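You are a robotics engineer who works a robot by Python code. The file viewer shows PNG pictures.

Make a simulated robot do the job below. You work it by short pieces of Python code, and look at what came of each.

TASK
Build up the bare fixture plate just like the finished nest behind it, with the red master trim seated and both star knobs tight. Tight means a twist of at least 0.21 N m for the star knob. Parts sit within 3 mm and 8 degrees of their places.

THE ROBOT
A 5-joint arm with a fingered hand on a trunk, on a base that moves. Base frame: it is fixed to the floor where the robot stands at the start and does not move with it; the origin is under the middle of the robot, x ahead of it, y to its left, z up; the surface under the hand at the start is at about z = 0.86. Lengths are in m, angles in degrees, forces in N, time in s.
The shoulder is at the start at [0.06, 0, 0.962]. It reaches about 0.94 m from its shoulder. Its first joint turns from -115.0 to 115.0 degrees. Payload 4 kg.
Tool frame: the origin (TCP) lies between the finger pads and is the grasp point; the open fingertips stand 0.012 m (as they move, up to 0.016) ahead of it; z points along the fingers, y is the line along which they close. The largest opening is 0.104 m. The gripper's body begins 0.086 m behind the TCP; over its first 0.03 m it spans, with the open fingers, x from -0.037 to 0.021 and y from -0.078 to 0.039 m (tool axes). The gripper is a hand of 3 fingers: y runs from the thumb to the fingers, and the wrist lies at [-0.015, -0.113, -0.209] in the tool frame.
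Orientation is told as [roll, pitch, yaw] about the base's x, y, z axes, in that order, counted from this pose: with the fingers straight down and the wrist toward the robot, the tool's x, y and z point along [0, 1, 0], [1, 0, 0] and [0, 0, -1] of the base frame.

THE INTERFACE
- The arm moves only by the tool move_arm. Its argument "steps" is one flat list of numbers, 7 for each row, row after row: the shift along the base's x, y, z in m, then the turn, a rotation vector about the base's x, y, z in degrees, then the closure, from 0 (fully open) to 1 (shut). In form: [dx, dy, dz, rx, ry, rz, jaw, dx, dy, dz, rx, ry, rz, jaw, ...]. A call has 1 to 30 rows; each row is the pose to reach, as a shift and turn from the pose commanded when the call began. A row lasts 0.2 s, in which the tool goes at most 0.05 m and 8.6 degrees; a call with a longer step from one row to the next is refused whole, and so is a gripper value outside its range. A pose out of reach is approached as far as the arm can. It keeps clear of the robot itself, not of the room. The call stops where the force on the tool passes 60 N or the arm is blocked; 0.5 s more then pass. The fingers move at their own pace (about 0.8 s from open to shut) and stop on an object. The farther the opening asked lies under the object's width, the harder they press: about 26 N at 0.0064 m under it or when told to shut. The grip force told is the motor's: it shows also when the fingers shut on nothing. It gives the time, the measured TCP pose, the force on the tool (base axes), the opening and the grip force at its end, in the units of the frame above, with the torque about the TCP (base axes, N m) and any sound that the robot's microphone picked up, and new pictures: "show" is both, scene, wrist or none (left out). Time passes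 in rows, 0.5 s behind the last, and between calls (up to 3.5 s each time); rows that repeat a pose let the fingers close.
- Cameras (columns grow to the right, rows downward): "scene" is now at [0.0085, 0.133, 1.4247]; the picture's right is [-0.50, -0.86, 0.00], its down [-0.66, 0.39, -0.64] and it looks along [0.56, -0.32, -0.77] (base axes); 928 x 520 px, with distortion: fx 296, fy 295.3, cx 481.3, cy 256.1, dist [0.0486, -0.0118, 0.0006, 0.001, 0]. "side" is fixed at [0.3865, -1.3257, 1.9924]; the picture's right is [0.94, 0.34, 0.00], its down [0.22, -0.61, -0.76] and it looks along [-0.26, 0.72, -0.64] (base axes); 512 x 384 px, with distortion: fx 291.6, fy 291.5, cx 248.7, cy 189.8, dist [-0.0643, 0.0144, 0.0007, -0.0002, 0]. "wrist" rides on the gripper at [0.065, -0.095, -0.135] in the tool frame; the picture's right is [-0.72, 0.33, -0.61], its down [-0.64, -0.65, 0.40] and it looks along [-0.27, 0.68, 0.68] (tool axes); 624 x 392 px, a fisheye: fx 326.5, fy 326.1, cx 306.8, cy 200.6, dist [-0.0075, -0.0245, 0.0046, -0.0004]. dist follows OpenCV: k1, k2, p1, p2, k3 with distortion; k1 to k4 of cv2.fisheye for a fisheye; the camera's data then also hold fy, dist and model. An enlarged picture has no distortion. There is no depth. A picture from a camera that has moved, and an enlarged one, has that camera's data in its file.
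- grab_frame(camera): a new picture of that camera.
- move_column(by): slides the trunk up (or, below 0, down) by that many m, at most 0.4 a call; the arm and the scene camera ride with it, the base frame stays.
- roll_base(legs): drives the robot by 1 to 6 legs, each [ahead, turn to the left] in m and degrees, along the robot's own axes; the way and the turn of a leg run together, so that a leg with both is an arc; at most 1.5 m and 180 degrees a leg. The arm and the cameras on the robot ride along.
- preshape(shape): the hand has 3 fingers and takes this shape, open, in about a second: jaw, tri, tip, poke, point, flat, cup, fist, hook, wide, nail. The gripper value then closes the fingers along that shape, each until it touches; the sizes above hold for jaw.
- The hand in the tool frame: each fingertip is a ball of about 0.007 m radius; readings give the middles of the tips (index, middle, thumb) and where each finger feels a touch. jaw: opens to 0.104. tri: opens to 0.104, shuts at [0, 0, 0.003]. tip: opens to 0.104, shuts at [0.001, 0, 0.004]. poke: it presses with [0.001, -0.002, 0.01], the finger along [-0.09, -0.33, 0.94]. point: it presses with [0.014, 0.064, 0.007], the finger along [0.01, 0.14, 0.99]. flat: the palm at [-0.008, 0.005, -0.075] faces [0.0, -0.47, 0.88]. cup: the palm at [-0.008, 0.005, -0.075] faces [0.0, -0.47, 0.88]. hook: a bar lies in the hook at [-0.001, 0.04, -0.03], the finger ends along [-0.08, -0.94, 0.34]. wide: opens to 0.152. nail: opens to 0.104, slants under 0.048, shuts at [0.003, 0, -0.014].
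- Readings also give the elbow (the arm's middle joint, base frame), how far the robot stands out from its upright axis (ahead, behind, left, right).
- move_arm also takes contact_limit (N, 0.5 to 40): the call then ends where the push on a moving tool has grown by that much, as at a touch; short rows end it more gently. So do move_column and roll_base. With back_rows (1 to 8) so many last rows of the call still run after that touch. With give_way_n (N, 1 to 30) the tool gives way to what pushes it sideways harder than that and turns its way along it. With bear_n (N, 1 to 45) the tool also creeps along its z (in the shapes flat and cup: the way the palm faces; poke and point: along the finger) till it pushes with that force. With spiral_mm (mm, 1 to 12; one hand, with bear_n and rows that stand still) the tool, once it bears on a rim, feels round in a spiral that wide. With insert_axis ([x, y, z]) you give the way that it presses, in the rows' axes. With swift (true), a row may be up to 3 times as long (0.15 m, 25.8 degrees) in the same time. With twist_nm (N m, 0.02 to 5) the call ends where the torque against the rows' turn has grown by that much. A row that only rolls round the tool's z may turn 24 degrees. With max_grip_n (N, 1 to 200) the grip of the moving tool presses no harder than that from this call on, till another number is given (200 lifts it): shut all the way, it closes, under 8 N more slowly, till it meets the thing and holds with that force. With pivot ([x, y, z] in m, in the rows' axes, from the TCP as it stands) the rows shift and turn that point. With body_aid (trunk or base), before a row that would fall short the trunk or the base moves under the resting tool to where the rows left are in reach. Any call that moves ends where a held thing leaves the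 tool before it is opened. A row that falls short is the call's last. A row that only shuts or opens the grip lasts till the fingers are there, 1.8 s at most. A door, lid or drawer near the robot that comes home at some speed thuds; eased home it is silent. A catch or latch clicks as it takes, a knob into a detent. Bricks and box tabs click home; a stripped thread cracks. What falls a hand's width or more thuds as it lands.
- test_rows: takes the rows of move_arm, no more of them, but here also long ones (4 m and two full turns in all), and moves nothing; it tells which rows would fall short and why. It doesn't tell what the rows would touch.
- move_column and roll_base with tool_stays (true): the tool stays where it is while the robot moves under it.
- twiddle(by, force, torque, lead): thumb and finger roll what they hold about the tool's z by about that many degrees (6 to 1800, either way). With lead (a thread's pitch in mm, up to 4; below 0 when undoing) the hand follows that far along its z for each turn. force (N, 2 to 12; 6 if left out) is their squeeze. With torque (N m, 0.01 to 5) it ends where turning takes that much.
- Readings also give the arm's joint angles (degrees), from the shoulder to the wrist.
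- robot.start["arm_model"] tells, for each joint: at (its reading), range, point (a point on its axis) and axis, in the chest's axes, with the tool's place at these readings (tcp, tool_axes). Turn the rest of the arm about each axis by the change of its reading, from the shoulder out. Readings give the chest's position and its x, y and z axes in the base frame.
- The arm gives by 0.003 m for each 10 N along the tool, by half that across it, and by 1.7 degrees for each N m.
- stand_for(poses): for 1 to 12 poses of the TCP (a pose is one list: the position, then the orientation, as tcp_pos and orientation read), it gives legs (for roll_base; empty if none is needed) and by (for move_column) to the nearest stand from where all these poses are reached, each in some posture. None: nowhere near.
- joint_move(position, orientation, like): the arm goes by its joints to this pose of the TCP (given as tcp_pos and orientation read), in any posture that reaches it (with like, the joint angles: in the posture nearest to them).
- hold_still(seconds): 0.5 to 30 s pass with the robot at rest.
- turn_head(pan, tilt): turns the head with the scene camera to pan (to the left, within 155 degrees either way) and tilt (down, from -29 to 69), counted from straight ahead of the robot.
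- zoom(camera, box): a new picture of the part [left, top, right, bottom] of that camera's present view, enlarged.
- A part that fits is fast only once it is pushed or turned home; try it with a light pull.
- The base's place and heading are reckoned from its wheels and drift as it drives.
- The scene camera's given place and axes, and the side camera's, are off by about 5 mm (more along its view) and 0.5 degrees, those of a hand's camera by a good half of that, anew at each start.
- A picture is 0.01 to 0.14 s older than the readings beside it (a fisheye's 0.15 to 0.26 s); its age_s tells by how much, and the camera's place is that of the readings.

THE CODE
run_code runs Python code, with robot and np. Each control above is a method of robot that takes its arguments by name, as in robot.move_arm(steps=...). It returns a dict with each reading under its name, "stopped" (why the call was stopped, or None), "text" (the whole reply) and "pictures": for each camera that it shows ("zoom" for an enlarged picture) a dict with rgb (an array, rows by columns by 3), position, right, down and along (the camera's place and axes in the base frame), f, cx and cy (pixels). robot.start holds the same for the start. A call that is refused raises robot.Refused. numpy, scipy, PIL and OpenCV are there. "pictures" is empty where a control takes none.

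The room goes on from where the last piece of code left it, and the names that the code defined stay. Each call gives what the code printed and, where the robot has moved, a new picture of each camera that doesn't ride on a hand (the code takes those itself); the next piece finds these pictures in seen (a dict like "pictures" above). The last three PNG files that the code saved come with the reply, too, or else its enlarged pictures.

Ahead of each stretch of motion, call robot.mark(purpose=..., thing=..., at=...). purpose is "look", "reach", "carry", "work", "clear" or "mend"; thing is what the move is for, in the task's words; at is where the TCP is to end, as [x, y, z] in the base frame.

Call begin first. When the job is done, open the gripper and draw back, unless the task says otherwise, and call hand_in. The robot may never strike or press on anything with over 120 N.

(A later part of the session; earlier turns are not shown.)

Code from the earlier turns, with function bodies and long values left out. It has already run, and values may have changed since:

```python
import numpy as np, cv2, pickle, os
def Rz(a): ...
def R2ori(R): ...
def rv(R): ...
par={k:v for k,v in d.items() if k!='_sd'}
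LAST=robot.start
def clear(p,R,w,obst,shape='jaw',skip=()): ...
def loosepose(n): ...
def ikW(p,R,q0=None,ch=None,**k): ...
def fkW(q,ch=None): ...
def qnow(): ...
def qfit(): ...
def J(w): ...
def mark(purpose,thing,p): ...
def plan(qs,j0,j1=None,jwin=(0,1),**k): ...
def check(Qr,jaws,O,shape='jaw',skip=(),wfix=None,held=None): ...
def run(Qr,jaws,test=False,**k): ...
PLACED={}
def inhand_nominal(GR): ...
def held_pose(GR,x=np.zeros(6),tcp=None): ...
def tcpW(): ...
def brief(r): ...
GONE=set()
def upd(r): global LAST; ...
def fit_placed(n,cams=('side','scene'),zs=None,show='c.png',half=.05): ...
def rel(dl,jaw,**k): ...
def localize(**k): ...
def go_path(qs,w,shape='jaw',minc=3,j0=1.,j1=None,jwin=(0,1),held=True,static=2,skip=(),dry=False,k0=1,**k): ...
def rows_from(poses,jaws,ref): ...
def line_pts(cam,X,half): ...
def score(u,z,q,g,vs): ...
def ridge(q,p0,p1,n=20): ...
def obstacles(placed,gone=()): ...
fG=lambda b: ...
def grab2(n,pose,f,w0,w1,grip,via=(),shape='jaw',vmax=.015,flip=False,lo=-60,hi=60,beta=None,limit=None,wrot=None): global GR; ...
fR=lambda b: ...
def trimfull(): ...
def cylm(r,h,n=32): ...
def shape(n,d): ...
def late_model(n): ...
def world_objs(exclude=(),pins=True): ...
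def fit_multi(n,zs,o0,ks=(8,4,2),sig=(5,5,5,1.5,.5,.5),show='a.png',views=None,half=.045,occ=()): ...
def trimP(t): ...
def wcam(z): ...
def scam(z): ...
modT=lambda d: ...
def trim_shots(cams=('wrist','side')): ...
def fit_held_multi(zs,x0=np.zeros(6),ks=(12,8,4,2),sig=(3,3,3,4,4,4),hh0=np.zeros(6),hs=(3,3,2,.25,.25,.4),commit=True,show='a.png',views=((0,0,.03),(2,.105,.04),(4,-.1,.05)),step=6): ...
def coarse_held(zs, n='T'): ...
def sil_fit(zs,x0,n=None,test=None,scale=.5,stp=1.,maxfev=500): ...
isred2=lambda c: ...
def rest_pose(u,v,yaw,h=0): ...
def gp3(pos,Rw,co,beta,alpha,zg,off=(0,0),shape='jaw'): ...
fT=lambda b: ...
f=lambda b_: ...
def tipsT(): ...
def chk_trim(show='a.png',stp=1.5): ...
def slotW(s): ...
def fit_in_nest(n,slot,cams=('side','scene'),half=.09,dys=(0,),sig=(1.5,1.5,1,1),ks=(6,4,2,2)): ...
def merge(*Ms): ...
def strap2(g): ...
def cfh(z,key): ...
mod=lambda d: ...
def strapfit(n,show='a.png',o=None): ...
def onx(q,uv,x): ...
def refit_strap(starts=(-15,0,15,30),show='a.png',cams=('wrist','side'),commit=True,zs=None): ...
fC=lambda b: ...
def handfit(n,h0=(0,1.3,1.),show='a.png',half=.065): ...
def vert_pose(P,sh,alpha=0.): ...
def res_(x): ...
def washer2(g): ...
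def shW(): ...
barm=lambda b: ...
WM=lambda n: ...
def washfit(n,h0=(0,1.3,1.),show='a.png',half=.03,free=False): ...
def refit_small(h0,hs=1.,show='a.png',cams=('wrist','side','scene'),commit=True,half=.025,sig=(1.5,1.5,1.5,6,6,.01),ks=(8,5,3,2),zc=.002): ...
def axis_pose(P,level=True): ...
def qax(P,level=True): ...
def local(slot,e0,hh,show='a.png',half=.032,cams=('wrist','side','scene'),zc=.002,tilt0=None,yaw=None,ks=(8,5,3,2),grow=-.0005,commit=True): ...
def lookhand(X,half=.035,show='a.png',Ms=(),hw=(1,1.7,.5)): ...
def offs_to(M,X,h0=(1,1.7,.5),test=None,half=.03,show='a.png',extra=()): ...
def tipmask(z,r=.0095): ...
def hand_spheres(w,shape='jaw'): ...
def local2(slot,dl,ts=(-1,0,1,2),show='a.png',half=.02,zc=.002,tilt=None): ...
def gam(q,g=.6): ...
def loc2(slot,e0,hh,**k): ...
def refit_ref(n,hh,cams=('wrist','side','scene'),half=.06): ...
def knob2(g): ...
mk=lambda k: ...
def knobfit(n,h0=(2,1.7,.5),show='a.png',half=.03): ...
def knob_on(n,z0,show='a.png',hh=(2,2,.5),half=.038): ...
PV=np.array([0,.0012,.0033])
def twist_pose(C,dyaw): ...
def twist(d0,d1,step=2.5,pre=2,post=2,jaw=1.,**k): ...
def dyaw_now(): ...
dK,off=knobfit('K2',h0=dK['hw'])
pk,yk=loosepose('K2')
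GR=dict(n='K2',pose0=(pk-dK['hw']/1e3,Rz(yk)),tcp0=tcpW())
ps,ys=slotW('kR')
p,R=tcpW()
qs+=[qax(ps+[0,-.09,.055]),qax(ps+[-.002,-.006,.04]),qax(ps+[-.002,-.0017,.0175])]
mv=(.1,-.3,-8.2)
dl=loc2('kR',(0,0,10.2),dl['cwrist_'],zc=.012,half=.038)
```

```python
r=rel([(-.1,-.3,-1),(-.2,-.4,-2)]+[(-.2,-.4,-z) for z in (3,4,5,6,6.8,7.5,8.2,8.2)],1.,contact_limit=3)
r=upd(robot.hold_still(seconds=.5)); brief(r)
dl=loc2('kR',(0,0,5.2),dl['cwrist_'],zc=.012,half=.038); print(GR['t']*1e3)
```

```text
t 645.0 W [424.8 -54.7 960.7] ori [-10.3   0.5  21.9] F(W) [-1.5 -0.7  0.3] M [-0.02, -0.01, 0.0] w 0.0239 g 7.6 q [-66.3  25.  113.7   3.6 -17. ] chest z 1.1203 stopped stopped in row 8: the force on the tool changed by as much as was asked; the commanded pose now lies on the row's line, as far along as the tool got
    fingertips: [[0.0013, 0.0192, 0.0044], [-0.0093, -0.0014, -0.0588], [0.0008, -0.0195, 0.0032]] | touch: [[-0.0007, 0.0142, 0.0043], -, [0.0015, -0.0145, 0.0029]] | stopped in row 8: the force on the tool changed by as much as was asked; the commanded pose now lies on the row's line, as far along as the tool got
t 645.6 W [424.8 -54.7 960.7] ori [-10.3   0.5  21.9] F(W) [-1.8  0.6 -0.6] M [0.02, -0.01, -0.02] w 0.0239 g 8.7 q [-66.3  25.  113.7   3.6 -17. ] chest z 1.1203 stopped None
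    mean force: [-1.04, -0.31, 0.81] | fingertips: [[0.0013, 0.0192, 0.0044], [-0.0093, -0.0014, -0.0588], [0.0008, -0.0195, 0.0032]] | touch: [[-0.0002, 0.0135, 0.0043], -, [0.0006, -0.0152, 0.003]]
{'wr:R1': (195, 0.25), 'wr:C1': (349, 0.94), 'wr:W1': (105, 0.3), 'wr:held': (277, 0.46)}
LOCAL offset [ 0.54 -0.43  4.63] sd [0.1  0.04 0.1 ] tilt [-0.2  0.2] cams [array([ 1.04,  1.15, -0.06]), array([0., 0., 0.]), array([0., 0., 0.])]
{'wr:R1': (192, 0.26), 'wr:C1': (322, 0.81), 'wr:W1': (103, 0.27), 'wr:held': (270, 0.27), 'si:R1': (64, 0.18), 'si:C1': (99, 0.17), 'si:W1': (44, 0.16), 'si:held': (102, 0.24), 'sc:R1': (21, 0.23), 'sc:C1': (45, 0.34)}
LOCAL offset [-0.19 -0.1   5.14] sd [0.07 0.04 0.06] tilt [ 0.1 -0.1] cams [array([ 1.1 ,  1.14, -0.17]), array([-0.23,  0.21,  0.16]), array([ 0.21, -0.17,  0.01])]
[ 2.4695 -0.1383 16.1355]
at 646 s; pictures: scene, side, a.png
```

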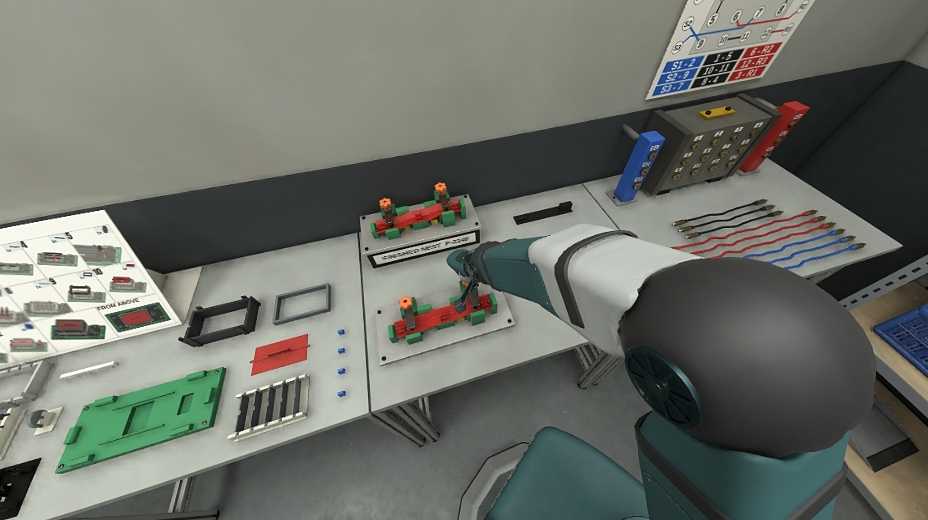

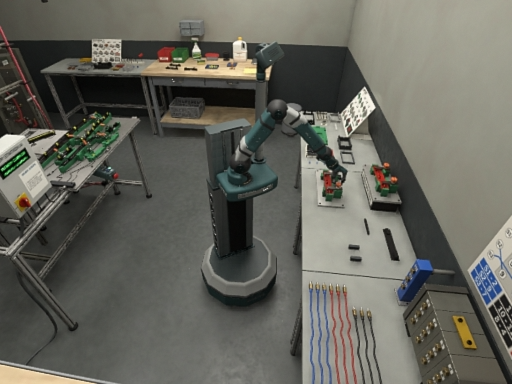

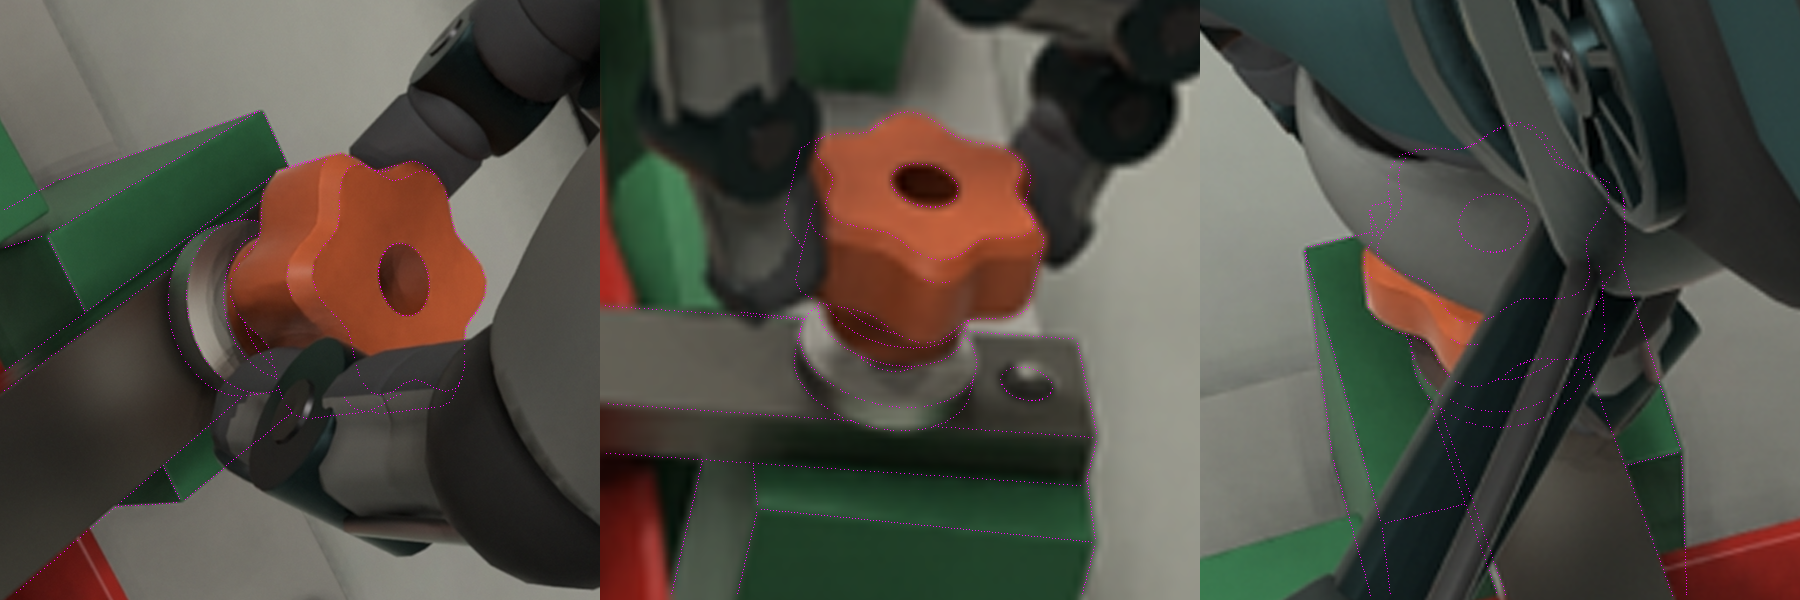

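```python
ps,ys=slotW('kR'); PLACED['K2']='kR'
Cr=ps+[0,0,.0051+.0155]-dl['cwrist_']/1e3; dy=dyaw_now(); print(dy)
mark('work','star knob',twist_pose(Cr,0)[0]-[0,0,.005])
ref=fkW(qfit()); ds=[dy,dy*.75,dy*.4,dy*.1,0,0,0]; poses=[ref]+[twist_pose(Cr+[0,0,0]+(0 if x==0 else (ref[0]+ref[1]@PV-Cr)*x/dy),x)[:2] for x in ds[1:]]
r=upd(robot.move_arm(steps=rows_from(poses,np.full(len(poses),J(.04)),ref))); brief(r); GONE.discard('K2')
dk=knob_on('K2',5.1,hh=dl['cwrist_'])
```

```text
14.772963446679977
t 647.7 W [423.  -54.9 963. ] ori [ 0.2 -0.2  7. ] F(W) [-0.7 -0.9 -0.8] M [-0.01, -0.01, -0.01] w 0.0407 g 0.1 q [-65.1  24.6 114.1   4.    0.3] chest z 1.1203 stopped None
    mean force: [-0.4, -0.08, -0.08] | fingertips: [[-0.0006, 0.0264, 0.0036], [-0.0085, -0.0043, -0.047], [0.0005, -0.0278, 0.0028]]
K2 du,dv,dz,yaw [-0.12 -0.27  5.3  30.05] hw [ 1.45  1.41 -0.68] {'wr': (205, 0.38), 'si': (96, 0.21)}
knob base in tool [-0.93  1.22 18.01]
at 648 s; pictures: scene, side, a.png
```

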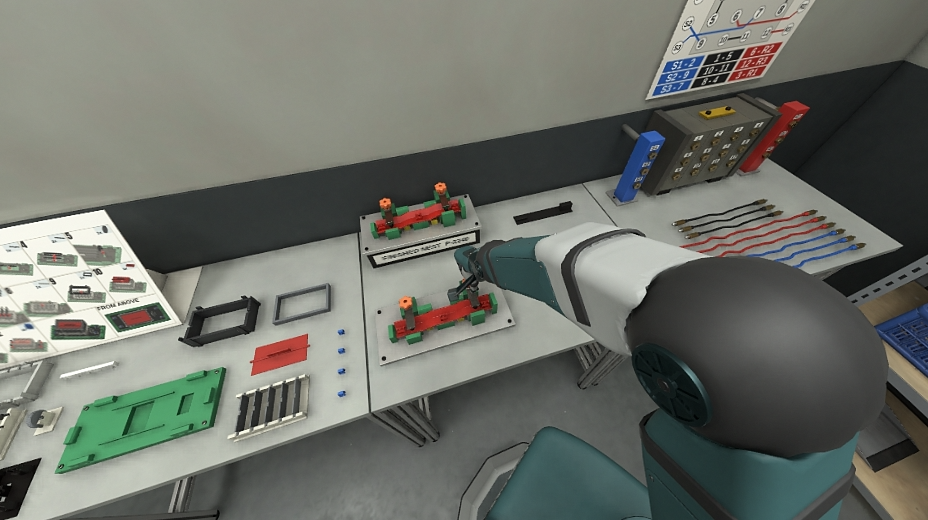

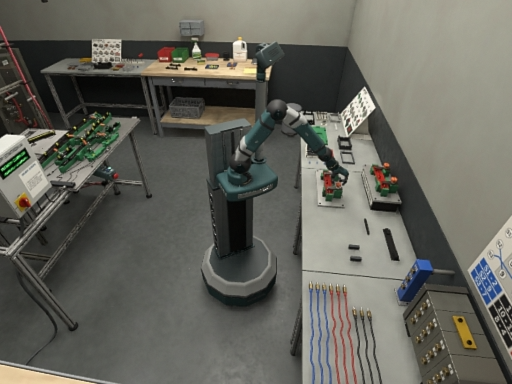

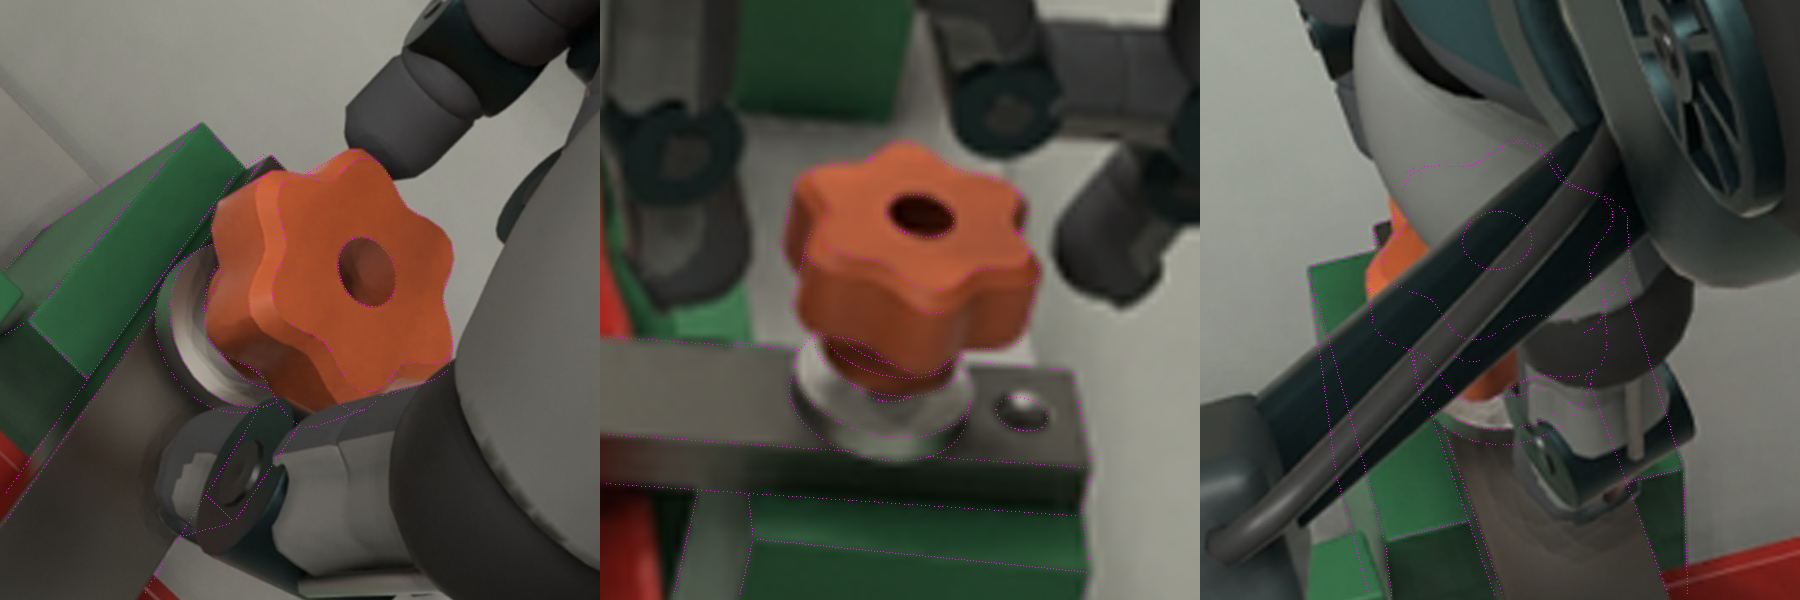

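```python
r=upd(robot.twiddle(by=360,force=7,torque=.27,lead=1.5)); brief(r)
dk=knob_on('K2',3.7,hh=dk['cwrist_'])
```

```text
t 670.4 W [423.4 -55.  959.9] ori [ 0.  -0.2  7.2] F(W) [0.5 0.2 0.8] M [0.02, -0.02, -0.04] w 0.0312 g 0.1 q [-65.1  24.7 114.1   3.8   0.2] chest z 1.1203 stopped None
    mean force: [-0.88, 0.13, 0.06] | fingertips: [[0.0085, 0.0236, 0.0037], [-0.009, -0.0037, -0.0502], [-0.0081, -0.023, 0.0045]] | fingers rolled: 360.0 | strokes: 10
K2 du,dv,dz,yaw [-0.09 -0.06  3.62 36.72] hw [1.38 1.47 1.49] {'wr': (196, 0.37), 'si': (93, 0.17)}
knob base in tool [-0.6   0.98 18.7 ]
at 670 s; pictures: scene, side, a.png
```

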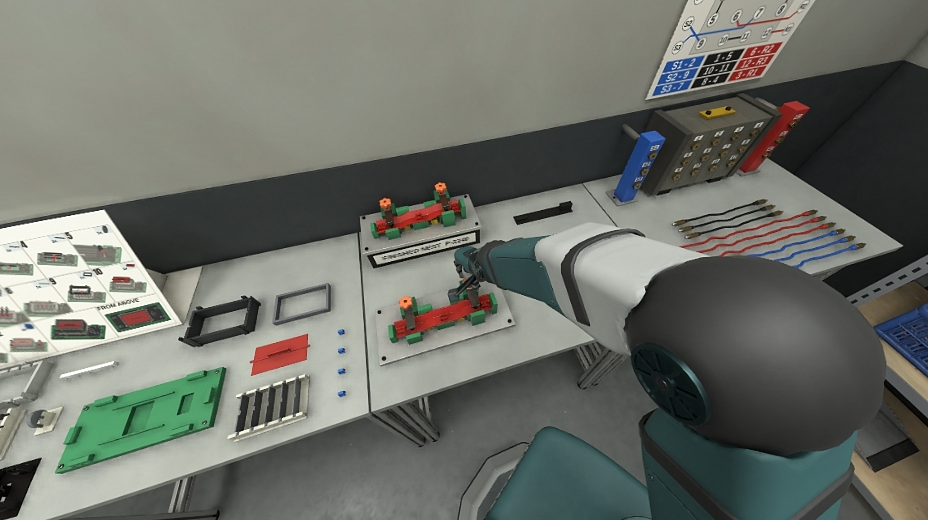

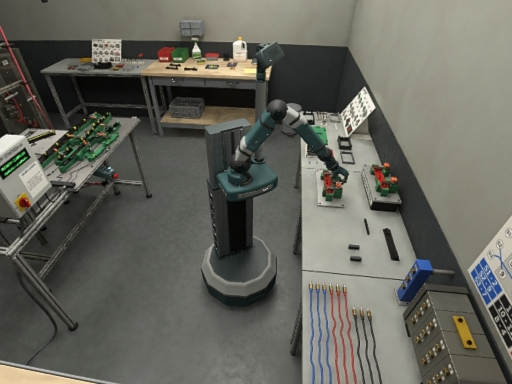

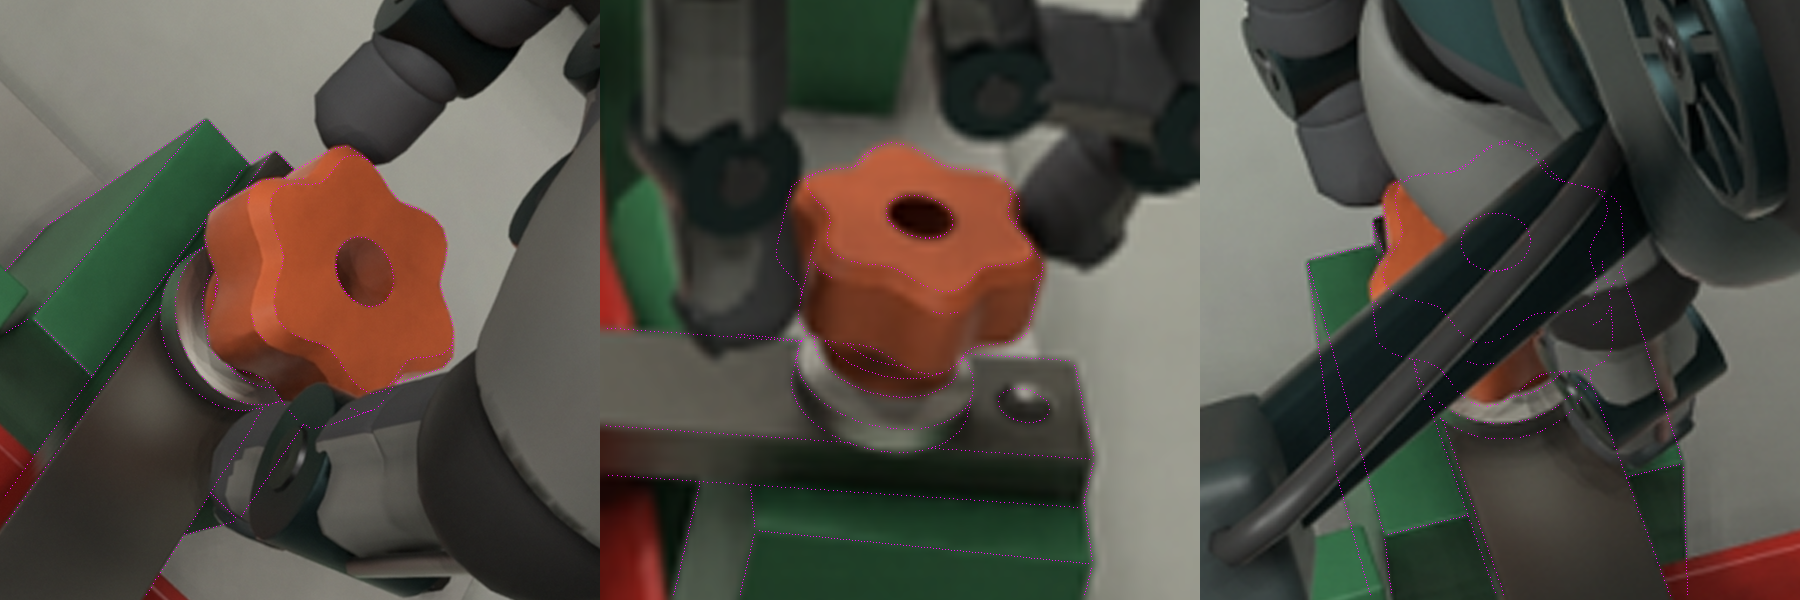

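```python
brief(LAST); print(PLACED, GONE)
dk=knob_on('K2',3.6,hh=dk['cwrist_'])
```

```text
t 670.4 W [423.4 -55.  959.9] ori [ 0.  -0.2  7.2] F(W) [0.5 0.2 0.8] M [0.02, -0.02, -0.04] w 0.0312 g 0.1 q [-65.1  24.7 114.1   3.8   0.2] chest z 1.1203 stopped None
    mean force: [-0.88, 0.13, 0.06] | fingertips: [[0.0085, 0.0236, 0.0037], [-0.009, -0.0037, -0.0502], [-0.0081, -0.023, 0.0045]] | fingers rolled: 360.0 | strokes: 10
{'R1': 'rR', 'Y2': 'yR', 'S1': 'sR', 'S3': 'sM', 'G3': 'eR', 'S2': 'sL', 'G1': 'fR', 'G2': 'eL', 'G4': 'fL', 'Y1': 'yL', 'G5': 'bR', 'G6': 'bL', 'R2': 'rL', 'T': 'T', 'C1': 'cR', 'C2': 'cL', 'W1': 'wR', 'W2': 'wL', 'K1': 'kL', 'K2': 'kR'} set()
K2 du,dv,dz,yaw [-0.1  -0.05  3.64 36.73] hw [1.38 1.49 1.49] {'wr': (200, 0.35), 'si': (92, 0.17)}
knob base in tool [-0.61  0.98 18.67]
at 670 s; pictures: a.png
```

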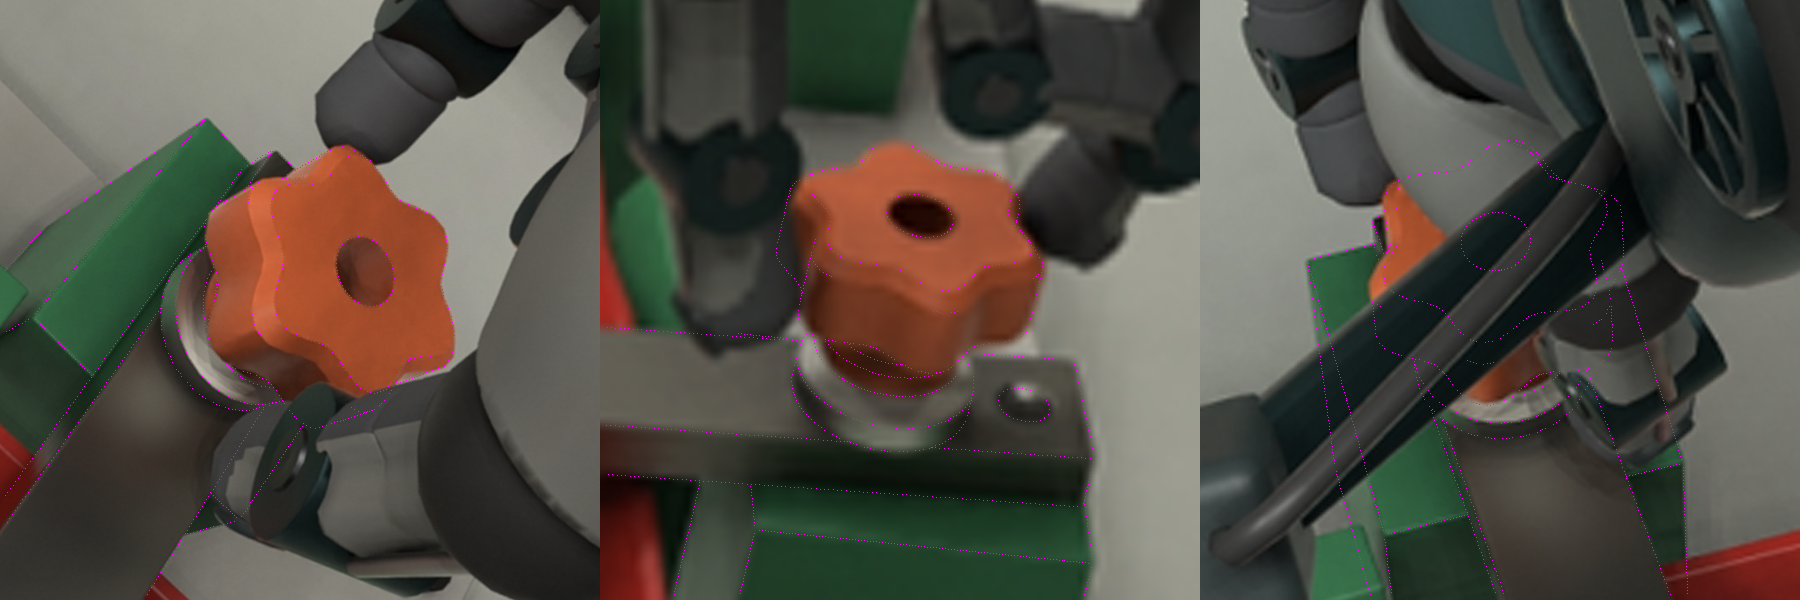

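```python
r=upd(robot.twiddle(by=1200,force=12,torque=.27,lead=1.5)); print(r['text'])
dk=knob_on('K2',.3,hh=dk['cwrist_']); print('hand yaw',R2ori(tcpW()[1]))
```

```text
time_s: 732.3
tcp_pos: [0.3684, 0.1383, 0.9572]
orientation: [0.1, -0.2, 32.7]
wrist_force: [-0.8, -0.4, 0.1]
mean force: [-0.23, -0.93, -0.05]
ft_torque: [-0.01, 0.0, -0.01]
gripper_width: 0.0283
grasp_force: 9.4
shape: tip
fingertips: [[0.0009, 0.019, 0.0043], [-0.0085, -0.0024, -0.0591], [0.0, -0.0203, 0.0028]]
touch: [[0.0007, 0.0144, 0.003], -, [0.001, -0.0149, 0.0028]]
joint angles: [-65.1, 25.4, 0.0, 114.2, 0.0, 3.1, 0.2]
elbow: [0.0642, -0.077, 1.4123]
trunk travel left (down, up): [-0.633, 0.357]
robot x, y, heading: [-0.138, -0.1424, -32.3]
stands out: [0.318, 0.286, 0.554, 0.326]
chest position: [-0.1367, -0.1419, 1.1203]
chest axes: [[0.8459, -0.5334, -0.0001], [0.5334, 0.8459, -0.0002], [0.0001, 0.0001, 1.0]]
head pan, tilt: [40.1, 52.1]
fingers rolled: 1057.0
strokes: 27
stopped: the wrist has no room to roll
K2 du,dv,dz,yaw [-0.19 -0.25  0.31 21.95] hw [1.74 0.69 0.99] {'wr': (181, 0.33), 'si': (79, 0.22)}
knob base in tool [-0.77  0.71 17.49]
hand yaw [ 0.1856 -0.2817  7.1685]
at 732 s; pictures: scene, side, a.png
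```

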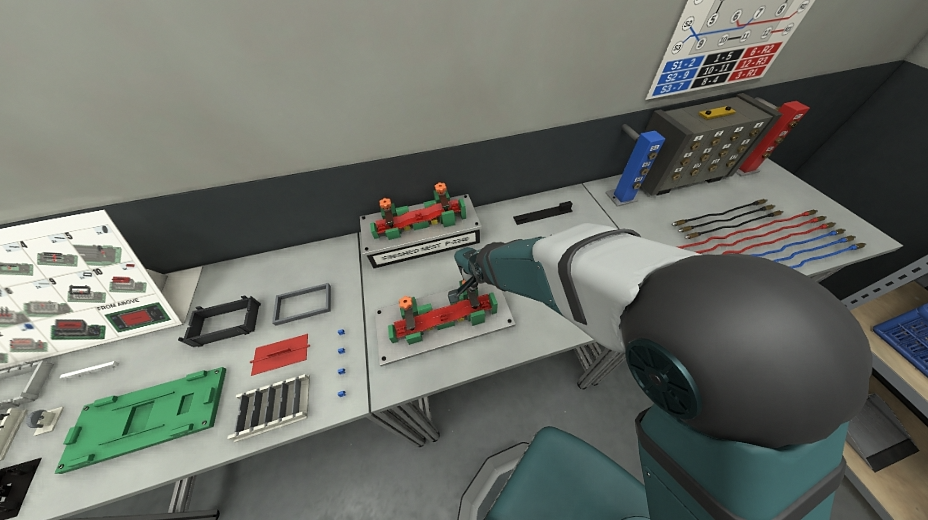

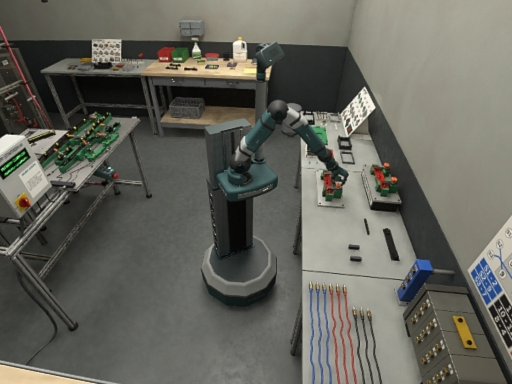

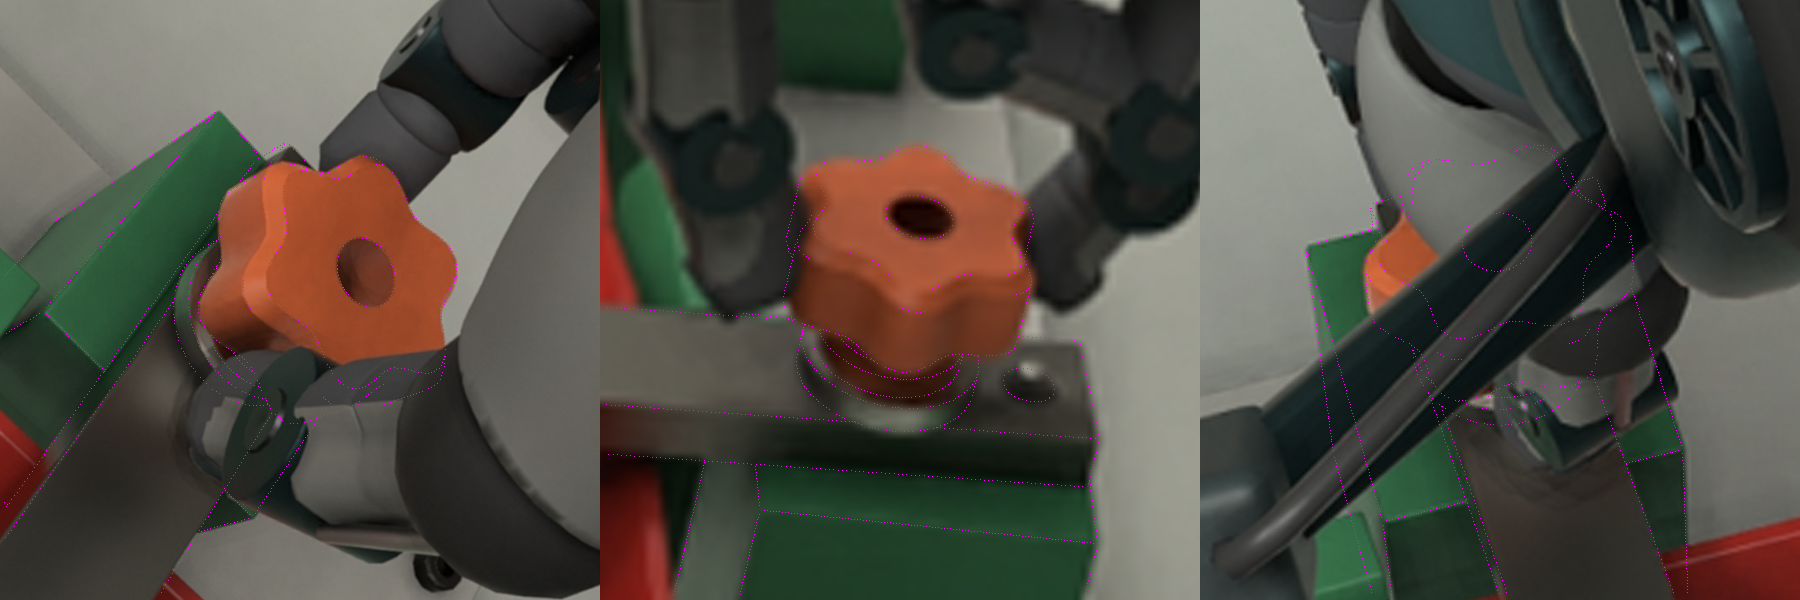

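```python
p,R=tcpW(); Cr=p+R@PV; O=obstacles(PLACED,GONE|{'K2'})
for dy in (0,-15,-30):
    pp,RR,b=twist_pose(Cr,dy); c=clear(pp,RR,.03,O,'tip'); print(dy,round(b,1),c[:3]); assert c[0][0]>3
r=twist(0,-20,step=2.0,max_grip_n=24,twist_nm=.30); print('dyaw',dyaw_now())
r=upd(robot.hold_still(seconds=.5)); brief(r)
dk=knob_on('K2',.2,hh=dk['cwrist_'])
```

```text
0 0.0 [(np.float64(6.8), 'R1'), (np.float64(7.8), 'W1'), (np.float64(7.9), 'studR')]
-15 -10.8 [(np.float64(7.0), 'R1'), (np.float64(8.1), 'W1'), (np.float64(8.2), 'studR')]
-30 -23.7 [(np.float64(7.4), 'studR'), (np.float64(7.8), 'R1'), (np.float64(7.8), 'W1')]
t 735.8 W [422.8 -53.6 955.6] ori [11.5 -0.3 -8.3] F(W) [-0.6 -6.9  1.2] M [-0.01, -0.03, 0.23] w 0.0229 g 24.2 q [-64.3  25.  116.5  -0.2  18.5] chest z 1.1203 stopped stopped in row 12: the torque grew by the amount asked; the commanded pose is now the measured one
    fingertips: [[0.0009, 0.019, 0.0043], [-0.0085, -0.0024, -0.0591], [0.0001, -0.0185, 0.003]] | touch: [[0.0009, 0.0156, 0.0028], -, [0.0016, -0.0138, 0.0029]] | stopped in row 12: the torque grew by the amount asked; the commanded pose is now the measured one
dyaw -15.694693058528797
t 736.4 W [422.9 -53.6 955.7] ori [11.5 -0.2 -8.3] F(W) [-0.6 -7.  -0.3] M [-0.04, -0.06, 0.23] w 0.0229 g 23.8 q [-64.2  25.  116.5  -0.2  18.6] chest z 1.1203 stopped None
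    mean force: [2.26, -5.24, 0.34] | fingertips: [[0.0009, 0.019, 0.0043], [-0.0085, -0.0024, -0.0591], [0.0001, -0.0185, 0.003]] | touch: [[-0.0003, 0.0158, 0.0033], -, [0.0006, -0.0136, 0.0027]]
K2 du,dv,dz,yaw [-0.02 -0.15 -0.    3.8 ] hw [2.07 1.56 0.07] {'wr': (150, 0.33), 'si': (50, 0.34)}
knob base in tool [-5.14  1.21 16.01]
at 736 s; pictures: scene, side, a.png
```

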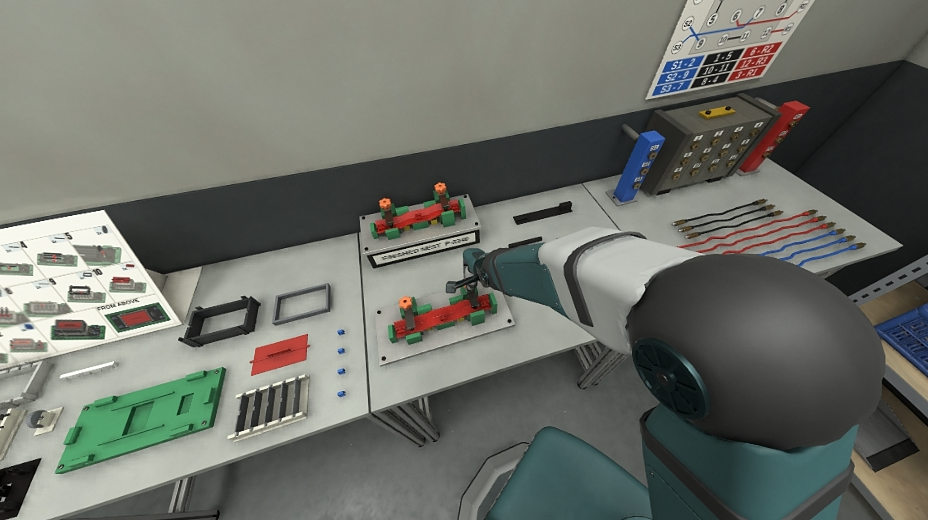

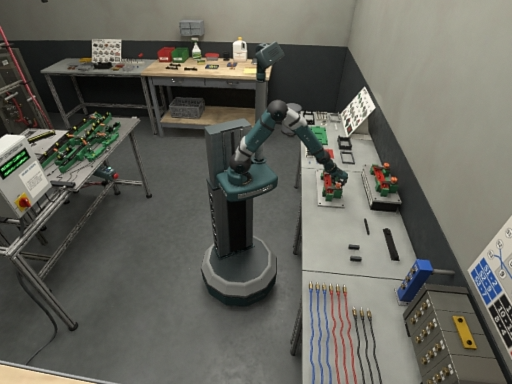

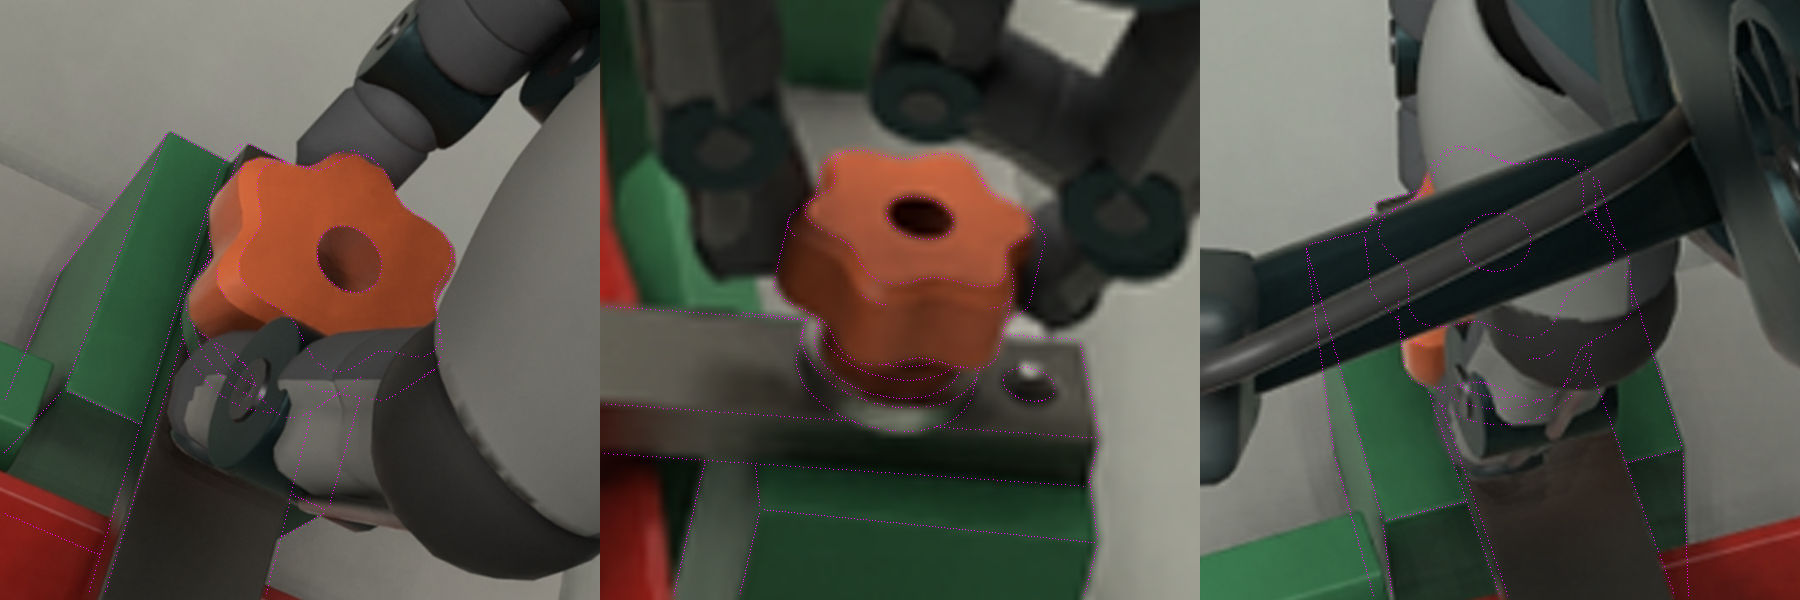

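```python
d0=dyaw_now(); p,R=tcpW(); Cr=p+R@PV
ds=np.linspace(d0,d0-7,6)[1:]; ds=np.r_[ds,ds[-1],ds[-1]]
poses=[twist_pose(Cr+np.array([0,-.0008,0])*min(1,(i+1)/4),x)[:2] for i,x in enumerate(ds)]
r=upd(robot.move_arm(steps=rows_from(poses,np.ones(len(poses)),twist_pose(Cr,d0)[:2]),twist_nm=.22)); brief(r); print('dyaw',dyaw_now())
for i in range(2):
    r=upd(robot.hold_still(seconds=.5)); brief(r)
dk=knob_on('K2',.1,hh=dk['cwrist_'])
```

```text
t 738.2 W [422.4 -52.5 956.1] ori [ 17.2  -0.2 -15.2] F(W) [-1.8 -6.5 -0.4] M [-0.05, -0.03, 0.38] w 0.0229 g 24.0 q [-63.9  24.7 118.6  -3.6  27.1] chest z 1.1203 stopped None
    mean force: [0.72, -4.96, 0.23] | fingertips: [[0.0009, 0.019, 0.0043], [-0.0085, -0.0024, -0.0591], [-0.0026, -0.0182, 0.0018]] | touch: [[0.0009, 0.0158, 0.0035], -, [-0.0011, -0.0139, 0.0025]]
dyaw -22.727369933606067
t 738.7 W [422.4 -52.6 956.1] ori [ 17.2  -0.2 -15.2] F(W) [-1.4 -6.6 -0.4] M [-0.04, 0.0, 0.35] w 0.0229 g 24.1 q [-63.9  24.6 118.6  -3.6  27.1] chest z 1.1203 stopped None
    mean force: [1.18, -5.81, 0.33] | fingertips: [[0.0009, 0.019, 0.0043], [-0.0085, -0.0024, -0.0591], [-0.0027, -0.018, 0.0039]] | touch: [[-0.0004, 0.0165, 0.0034], -, [-0.0013, -0.0142, 0.0028]]
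t 739.2 W [422.3 -52.6 956. ] ori [ 17.2  -0.2 -15.2] F(W) [-2.4 -5.4 -0.1] M [-0.09, 0.01, 0.37] w 0.0229 g 23.6 q [-63.9  24.6 118.6  -3.6  27.1] chest z 1.1203 stopped None
    mean force: [0.92, -6.77, 0.36] | fingertips: [[0.0009, 0.019, 0.0043], [-0.0085, -0.0024, -0.0591], [-0.0015, -0.0187, 0.0028]] | touch: [[0.0003, 0.0164, 0.0026], -, [-0.0014, -0.0137, 0.0024]]
K2 du,dv,dz,yaw [ 0.04 -0.14 -0.1   3.54] hw [ 2.39  1.29 -0.37] {'wr': (156, 0.35), 'si': (38, 0.34)}
knob base in tool [-7.24  1.89 15.25]
at 739 s; pictures: scene, side, a.png
```

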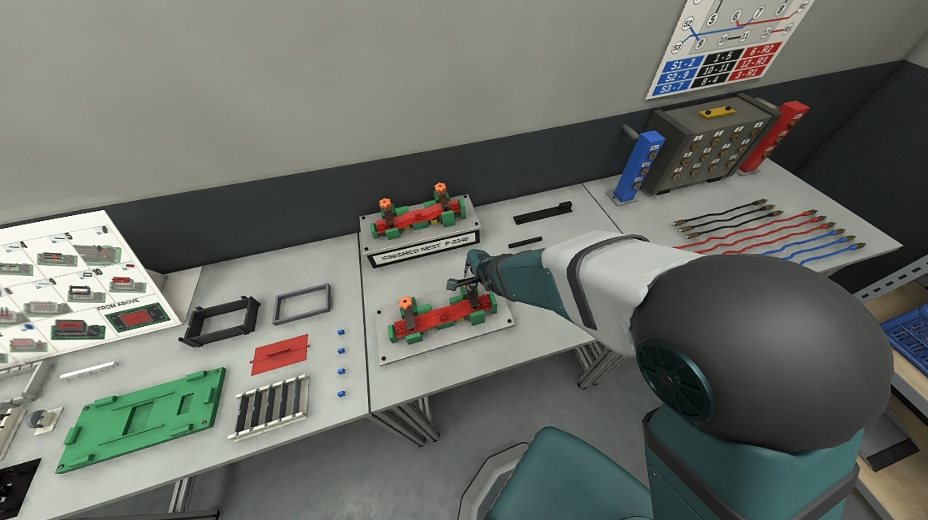

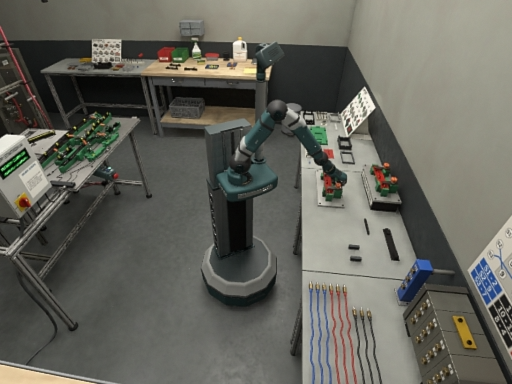

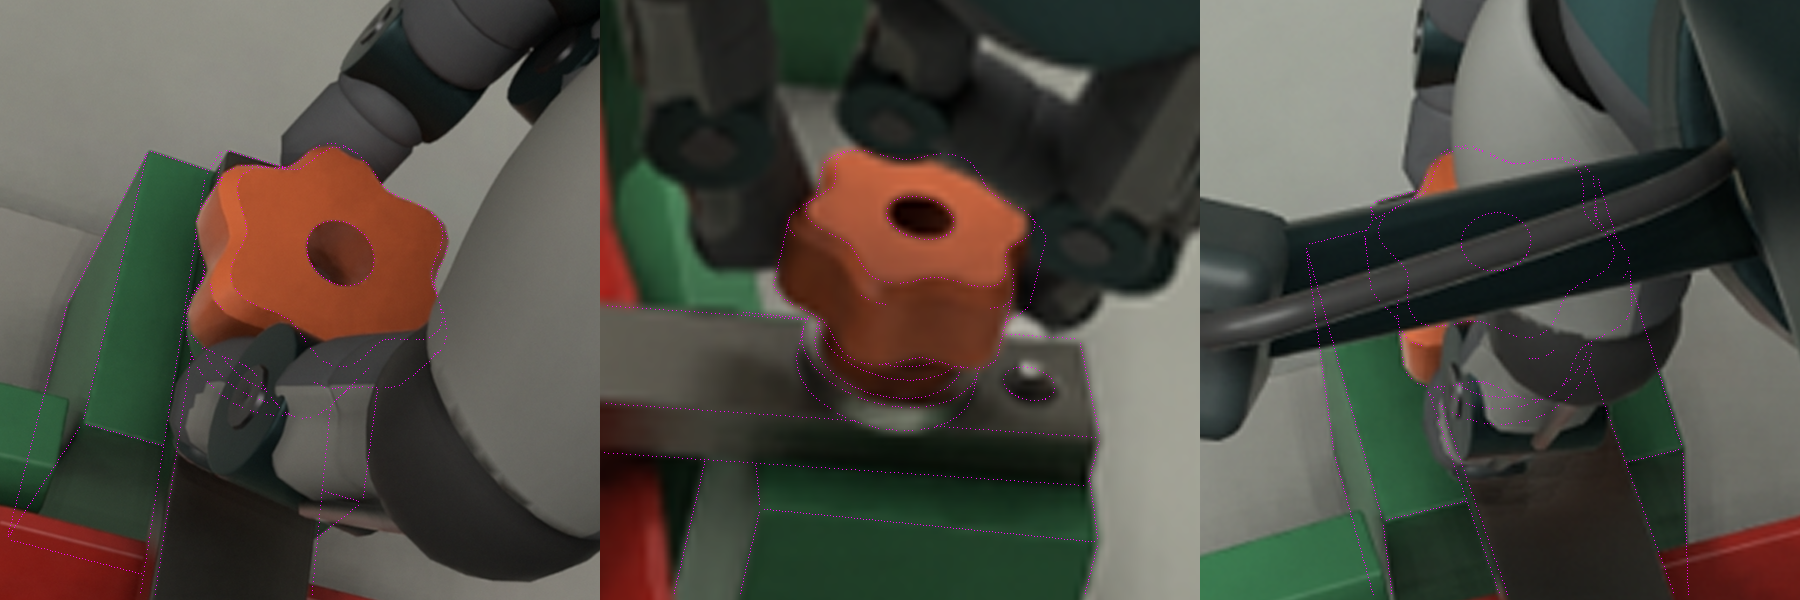

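```python
par['aK2']=np.array([0,-.1,3.6+.72,0.])
pe,Re,_=vert_pose([.285,-.235,1.05],shW()); qe,e,rr=ikW(pe,Re,q0=qnow()); print(qe.round(1),e)
p,R=tcpW(); q0=qfit(); ql=ikW(p+[0,0,.045],R,q0=qnow())[0]
Qr,js=plan([ql,qe],J(.048),0.,jwin=(.3,1)); c,lim=check(Qr[1:],js[1:],obstacles(PLACED,GONE),'tip'); assert c>4 and not lim and qe[2]<145
mark('clear','star knob',pe)
r=run(np.vstack([q0,q0,Qr,qe]),np.r_[J(.048),J(.048),js,0.],max_grip_n=200); print(r['text'])
localize()
for n in PLACED: fit_placed(n,show=None)
```

```text
[-42.7  -4.5 135.1  12.4   0. ] 1.6601185491091517e-09
rows 9 min clearance (np.float64(19.3), 'K2', 0)  q end [-42.7  -4.5 135.1  12.4   0. ]
t 743.4 W [ 287.4 -236.  1051.7] ori [  0.3  -0.2 -15.7] F(W) [0.3 0.7 0.2] M [-0.02, -0.01, 0.02] w 0.095 g 0.0 q [-42.6  -4.5 134.7  12.6   0.5] chest z 1.1203 stopped None
    fingertips: [[0.0, 0.0554, 0.0045], [-0.0092, -0.004, -0.0476], [0.0005, -0.0587, 0.0021]]
time_s: 743.4
tcp_pos: [0.3232, -0.0841, 1.0524]
orientation: [0.4, -0.2, 9.9]
wrist_force: [0.0, 0.8, 0.2]
ft_torque: [-0.02, -0.01, 0.02]
gripper_width: 0.095
grasp_force: 0.0
shape: tip
fingertips: [[0.0, 0.0554, 0.0045], [-0.0092, -0.004, -0.0476], [0.0005, -0.0587, 0.0021]]
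joint angles: [-42.6, -4.5, 0.0, 134.7, 0.0, 12.6, 0.5]
elbow: [-0.0761, -0.1753, 1.4589]
joints allow a turn about the tool's z of: [0.0, 0.0]
trunk travel left (down, up): [-0.633, 0.357]
robot x, y, heading: [-0.138, -0.1424, -32.3]
stands out: [0.411, 0.286, 0.343, 0.326]
chest position: [-0.136, -0.1423, 1.1203]
chest axes: [[0.8459, -0.5334, -0.0001], [0.5334, 0.8459, -0.0002], [0.0002, 0.0001, 1.0]]
head pan, tilt: [40.1, 52.1]
base [ -0.154  -0.089 -57.578] odometry error [-0.02  0.1   0.24] chamfer 0.57 n 3582 med 0.33
R1 in rR du,dv,dyaw,dz [ 0.25  0.4  -1.03 -0.4 ] sd [0.08 0.04 0.1  0.13] {'side': (45, 0.16), 'scene': (73, 0.25)}
Y2 in yR du,dv,dyaw,dz [-0.06  0.09  0.4   0.44] sd [0.75 0.14 0.98 1.56] {'scene': (21, 0.22)}
S1 in sR du,dv,dyaw,dz [ 2.61  1.44  5.47 -0.3 ] sd [0.32 0.37 0.83 1.15] {'side': (5, 0.05), 'scene': (10, 0.09)}
S3 in sM du,dv,dyaw,dz [-0.15 -0.43 -2.96  1.36] sd [0.63 0.11 0.27 1.32] {'scene': (54, 0.45)}
G3 in eR du,dv,dyaw,dz [ 0.37 -0.02 -0.18  0.16] sd [0.08 0.05 0.18 0.14] {'side': (40, 0.11), 'scene': (73, 0.14)}
S2 in sL du,dv,dyaw,dz [ 2.11 -0.52 -1.93  0.32] sd [1.17 0.91 2.91 1.6 ] {'scene': (8, 0.15)}
G1 in fR du,dv,dyaw,dz [ 0.37 -0.23 -0.15 -0.2 ] sd [0.12 0.05 0.16 0.26] {'side': (18, 0.17), 'scene': (114, 0.09)}
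G2 in eL du,dv,dyaw,dz [ 0.11  0.35 -0.6  -0.52] sd [0.17 0.08 0.18 0.33] {'side': (15, 0.08), 'scene': (64, 0.13)}
G4 in fL du,dv,dyaw,dz [ 0.36  0.46 -0.34 -1.39] sd [0.51 0.14 0.21 1.11] {'scene': (98, 0.21)}
Y1 in yL du,dv,dyaw,dz [ 0.05  0.04 -2.88  0.16] sd [0.76 0.19 1.1  1.58] {'scene': (13, 0.09)}
G5 in bR du,dv,dyaw,dz [ 0.17 -0.16  1.36 -0.04] sd [0.29 0.07 0.27 0.5 ] {'side': (3, 0.04), 'scene': (55, 0.22)}
G6 in bL du,dv,dyaw,dz [ 0.33  0.28  0.13 -0.12] sd [0.17 0.07 0.25 0.31] {'side': (19, 0.19), 'scene': (60, 0.24)}
R2 in rL du,dv,dyaw,dz [-0.75 -0.34  0.59  0.58] sd [0.22 0.06 0.13 0.37] {'side': (24, 0.25), 'scene': (61, 0.25)}
T in T du,dv,dyaw,dz [ 0.39 -0.08 -0.58  1.07] sd [0.08 0.03 0.01 0.15] {'side': (41, 0.39), 'scene': (805, 0.19)}
C1 in cR du,dv,dyaw,dz [ 0.24 -0.11  0.37 -0.29] sd [0.1  0.06 0.09 0.14] {'side': (38, 0.12), 'scene': (108, 0.24)}
C2 in cL du,dv,dyaw,dz [-0.54  0.   -0.79 -0.62] sd [0.15 0.08 0.1  0.28] {'side': (42, 0.15), 'scene': (96, 0.28)}
W1 in wR du,dv,dyaw,dz [ 0.62  0.01 -0.03 -0.36] sd [0.11 0.09 4.98 0.16] {'side': (36, 0.15), 'scene': (22, 0.14)}
W2 in wL du,dv,dyaw,dz [ 0.31  0.    0.34 -0.2 ] sd [0.2  0.2  4.99 0.36] {'side': (26, 0.24), 'scene': (14, 0.54)}
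K1 in kL du,dv,dyaw,dz [ 0.42  0.21 -5.61 -0.43] sd [0.14 0.05 0.24 0.23] {'side': (97, 0.21), 'scene': (144, 0.15)}
K2 in kR du,dv,dyaw,dz [ 0.2  -0.07  5.69 -0.12] sd [0.08 0.04 0.23 0.13] {'side': (117, 0.22), 'scene': (152, 0.16)}
at 774 s; pictures: scene, side, b.png
```

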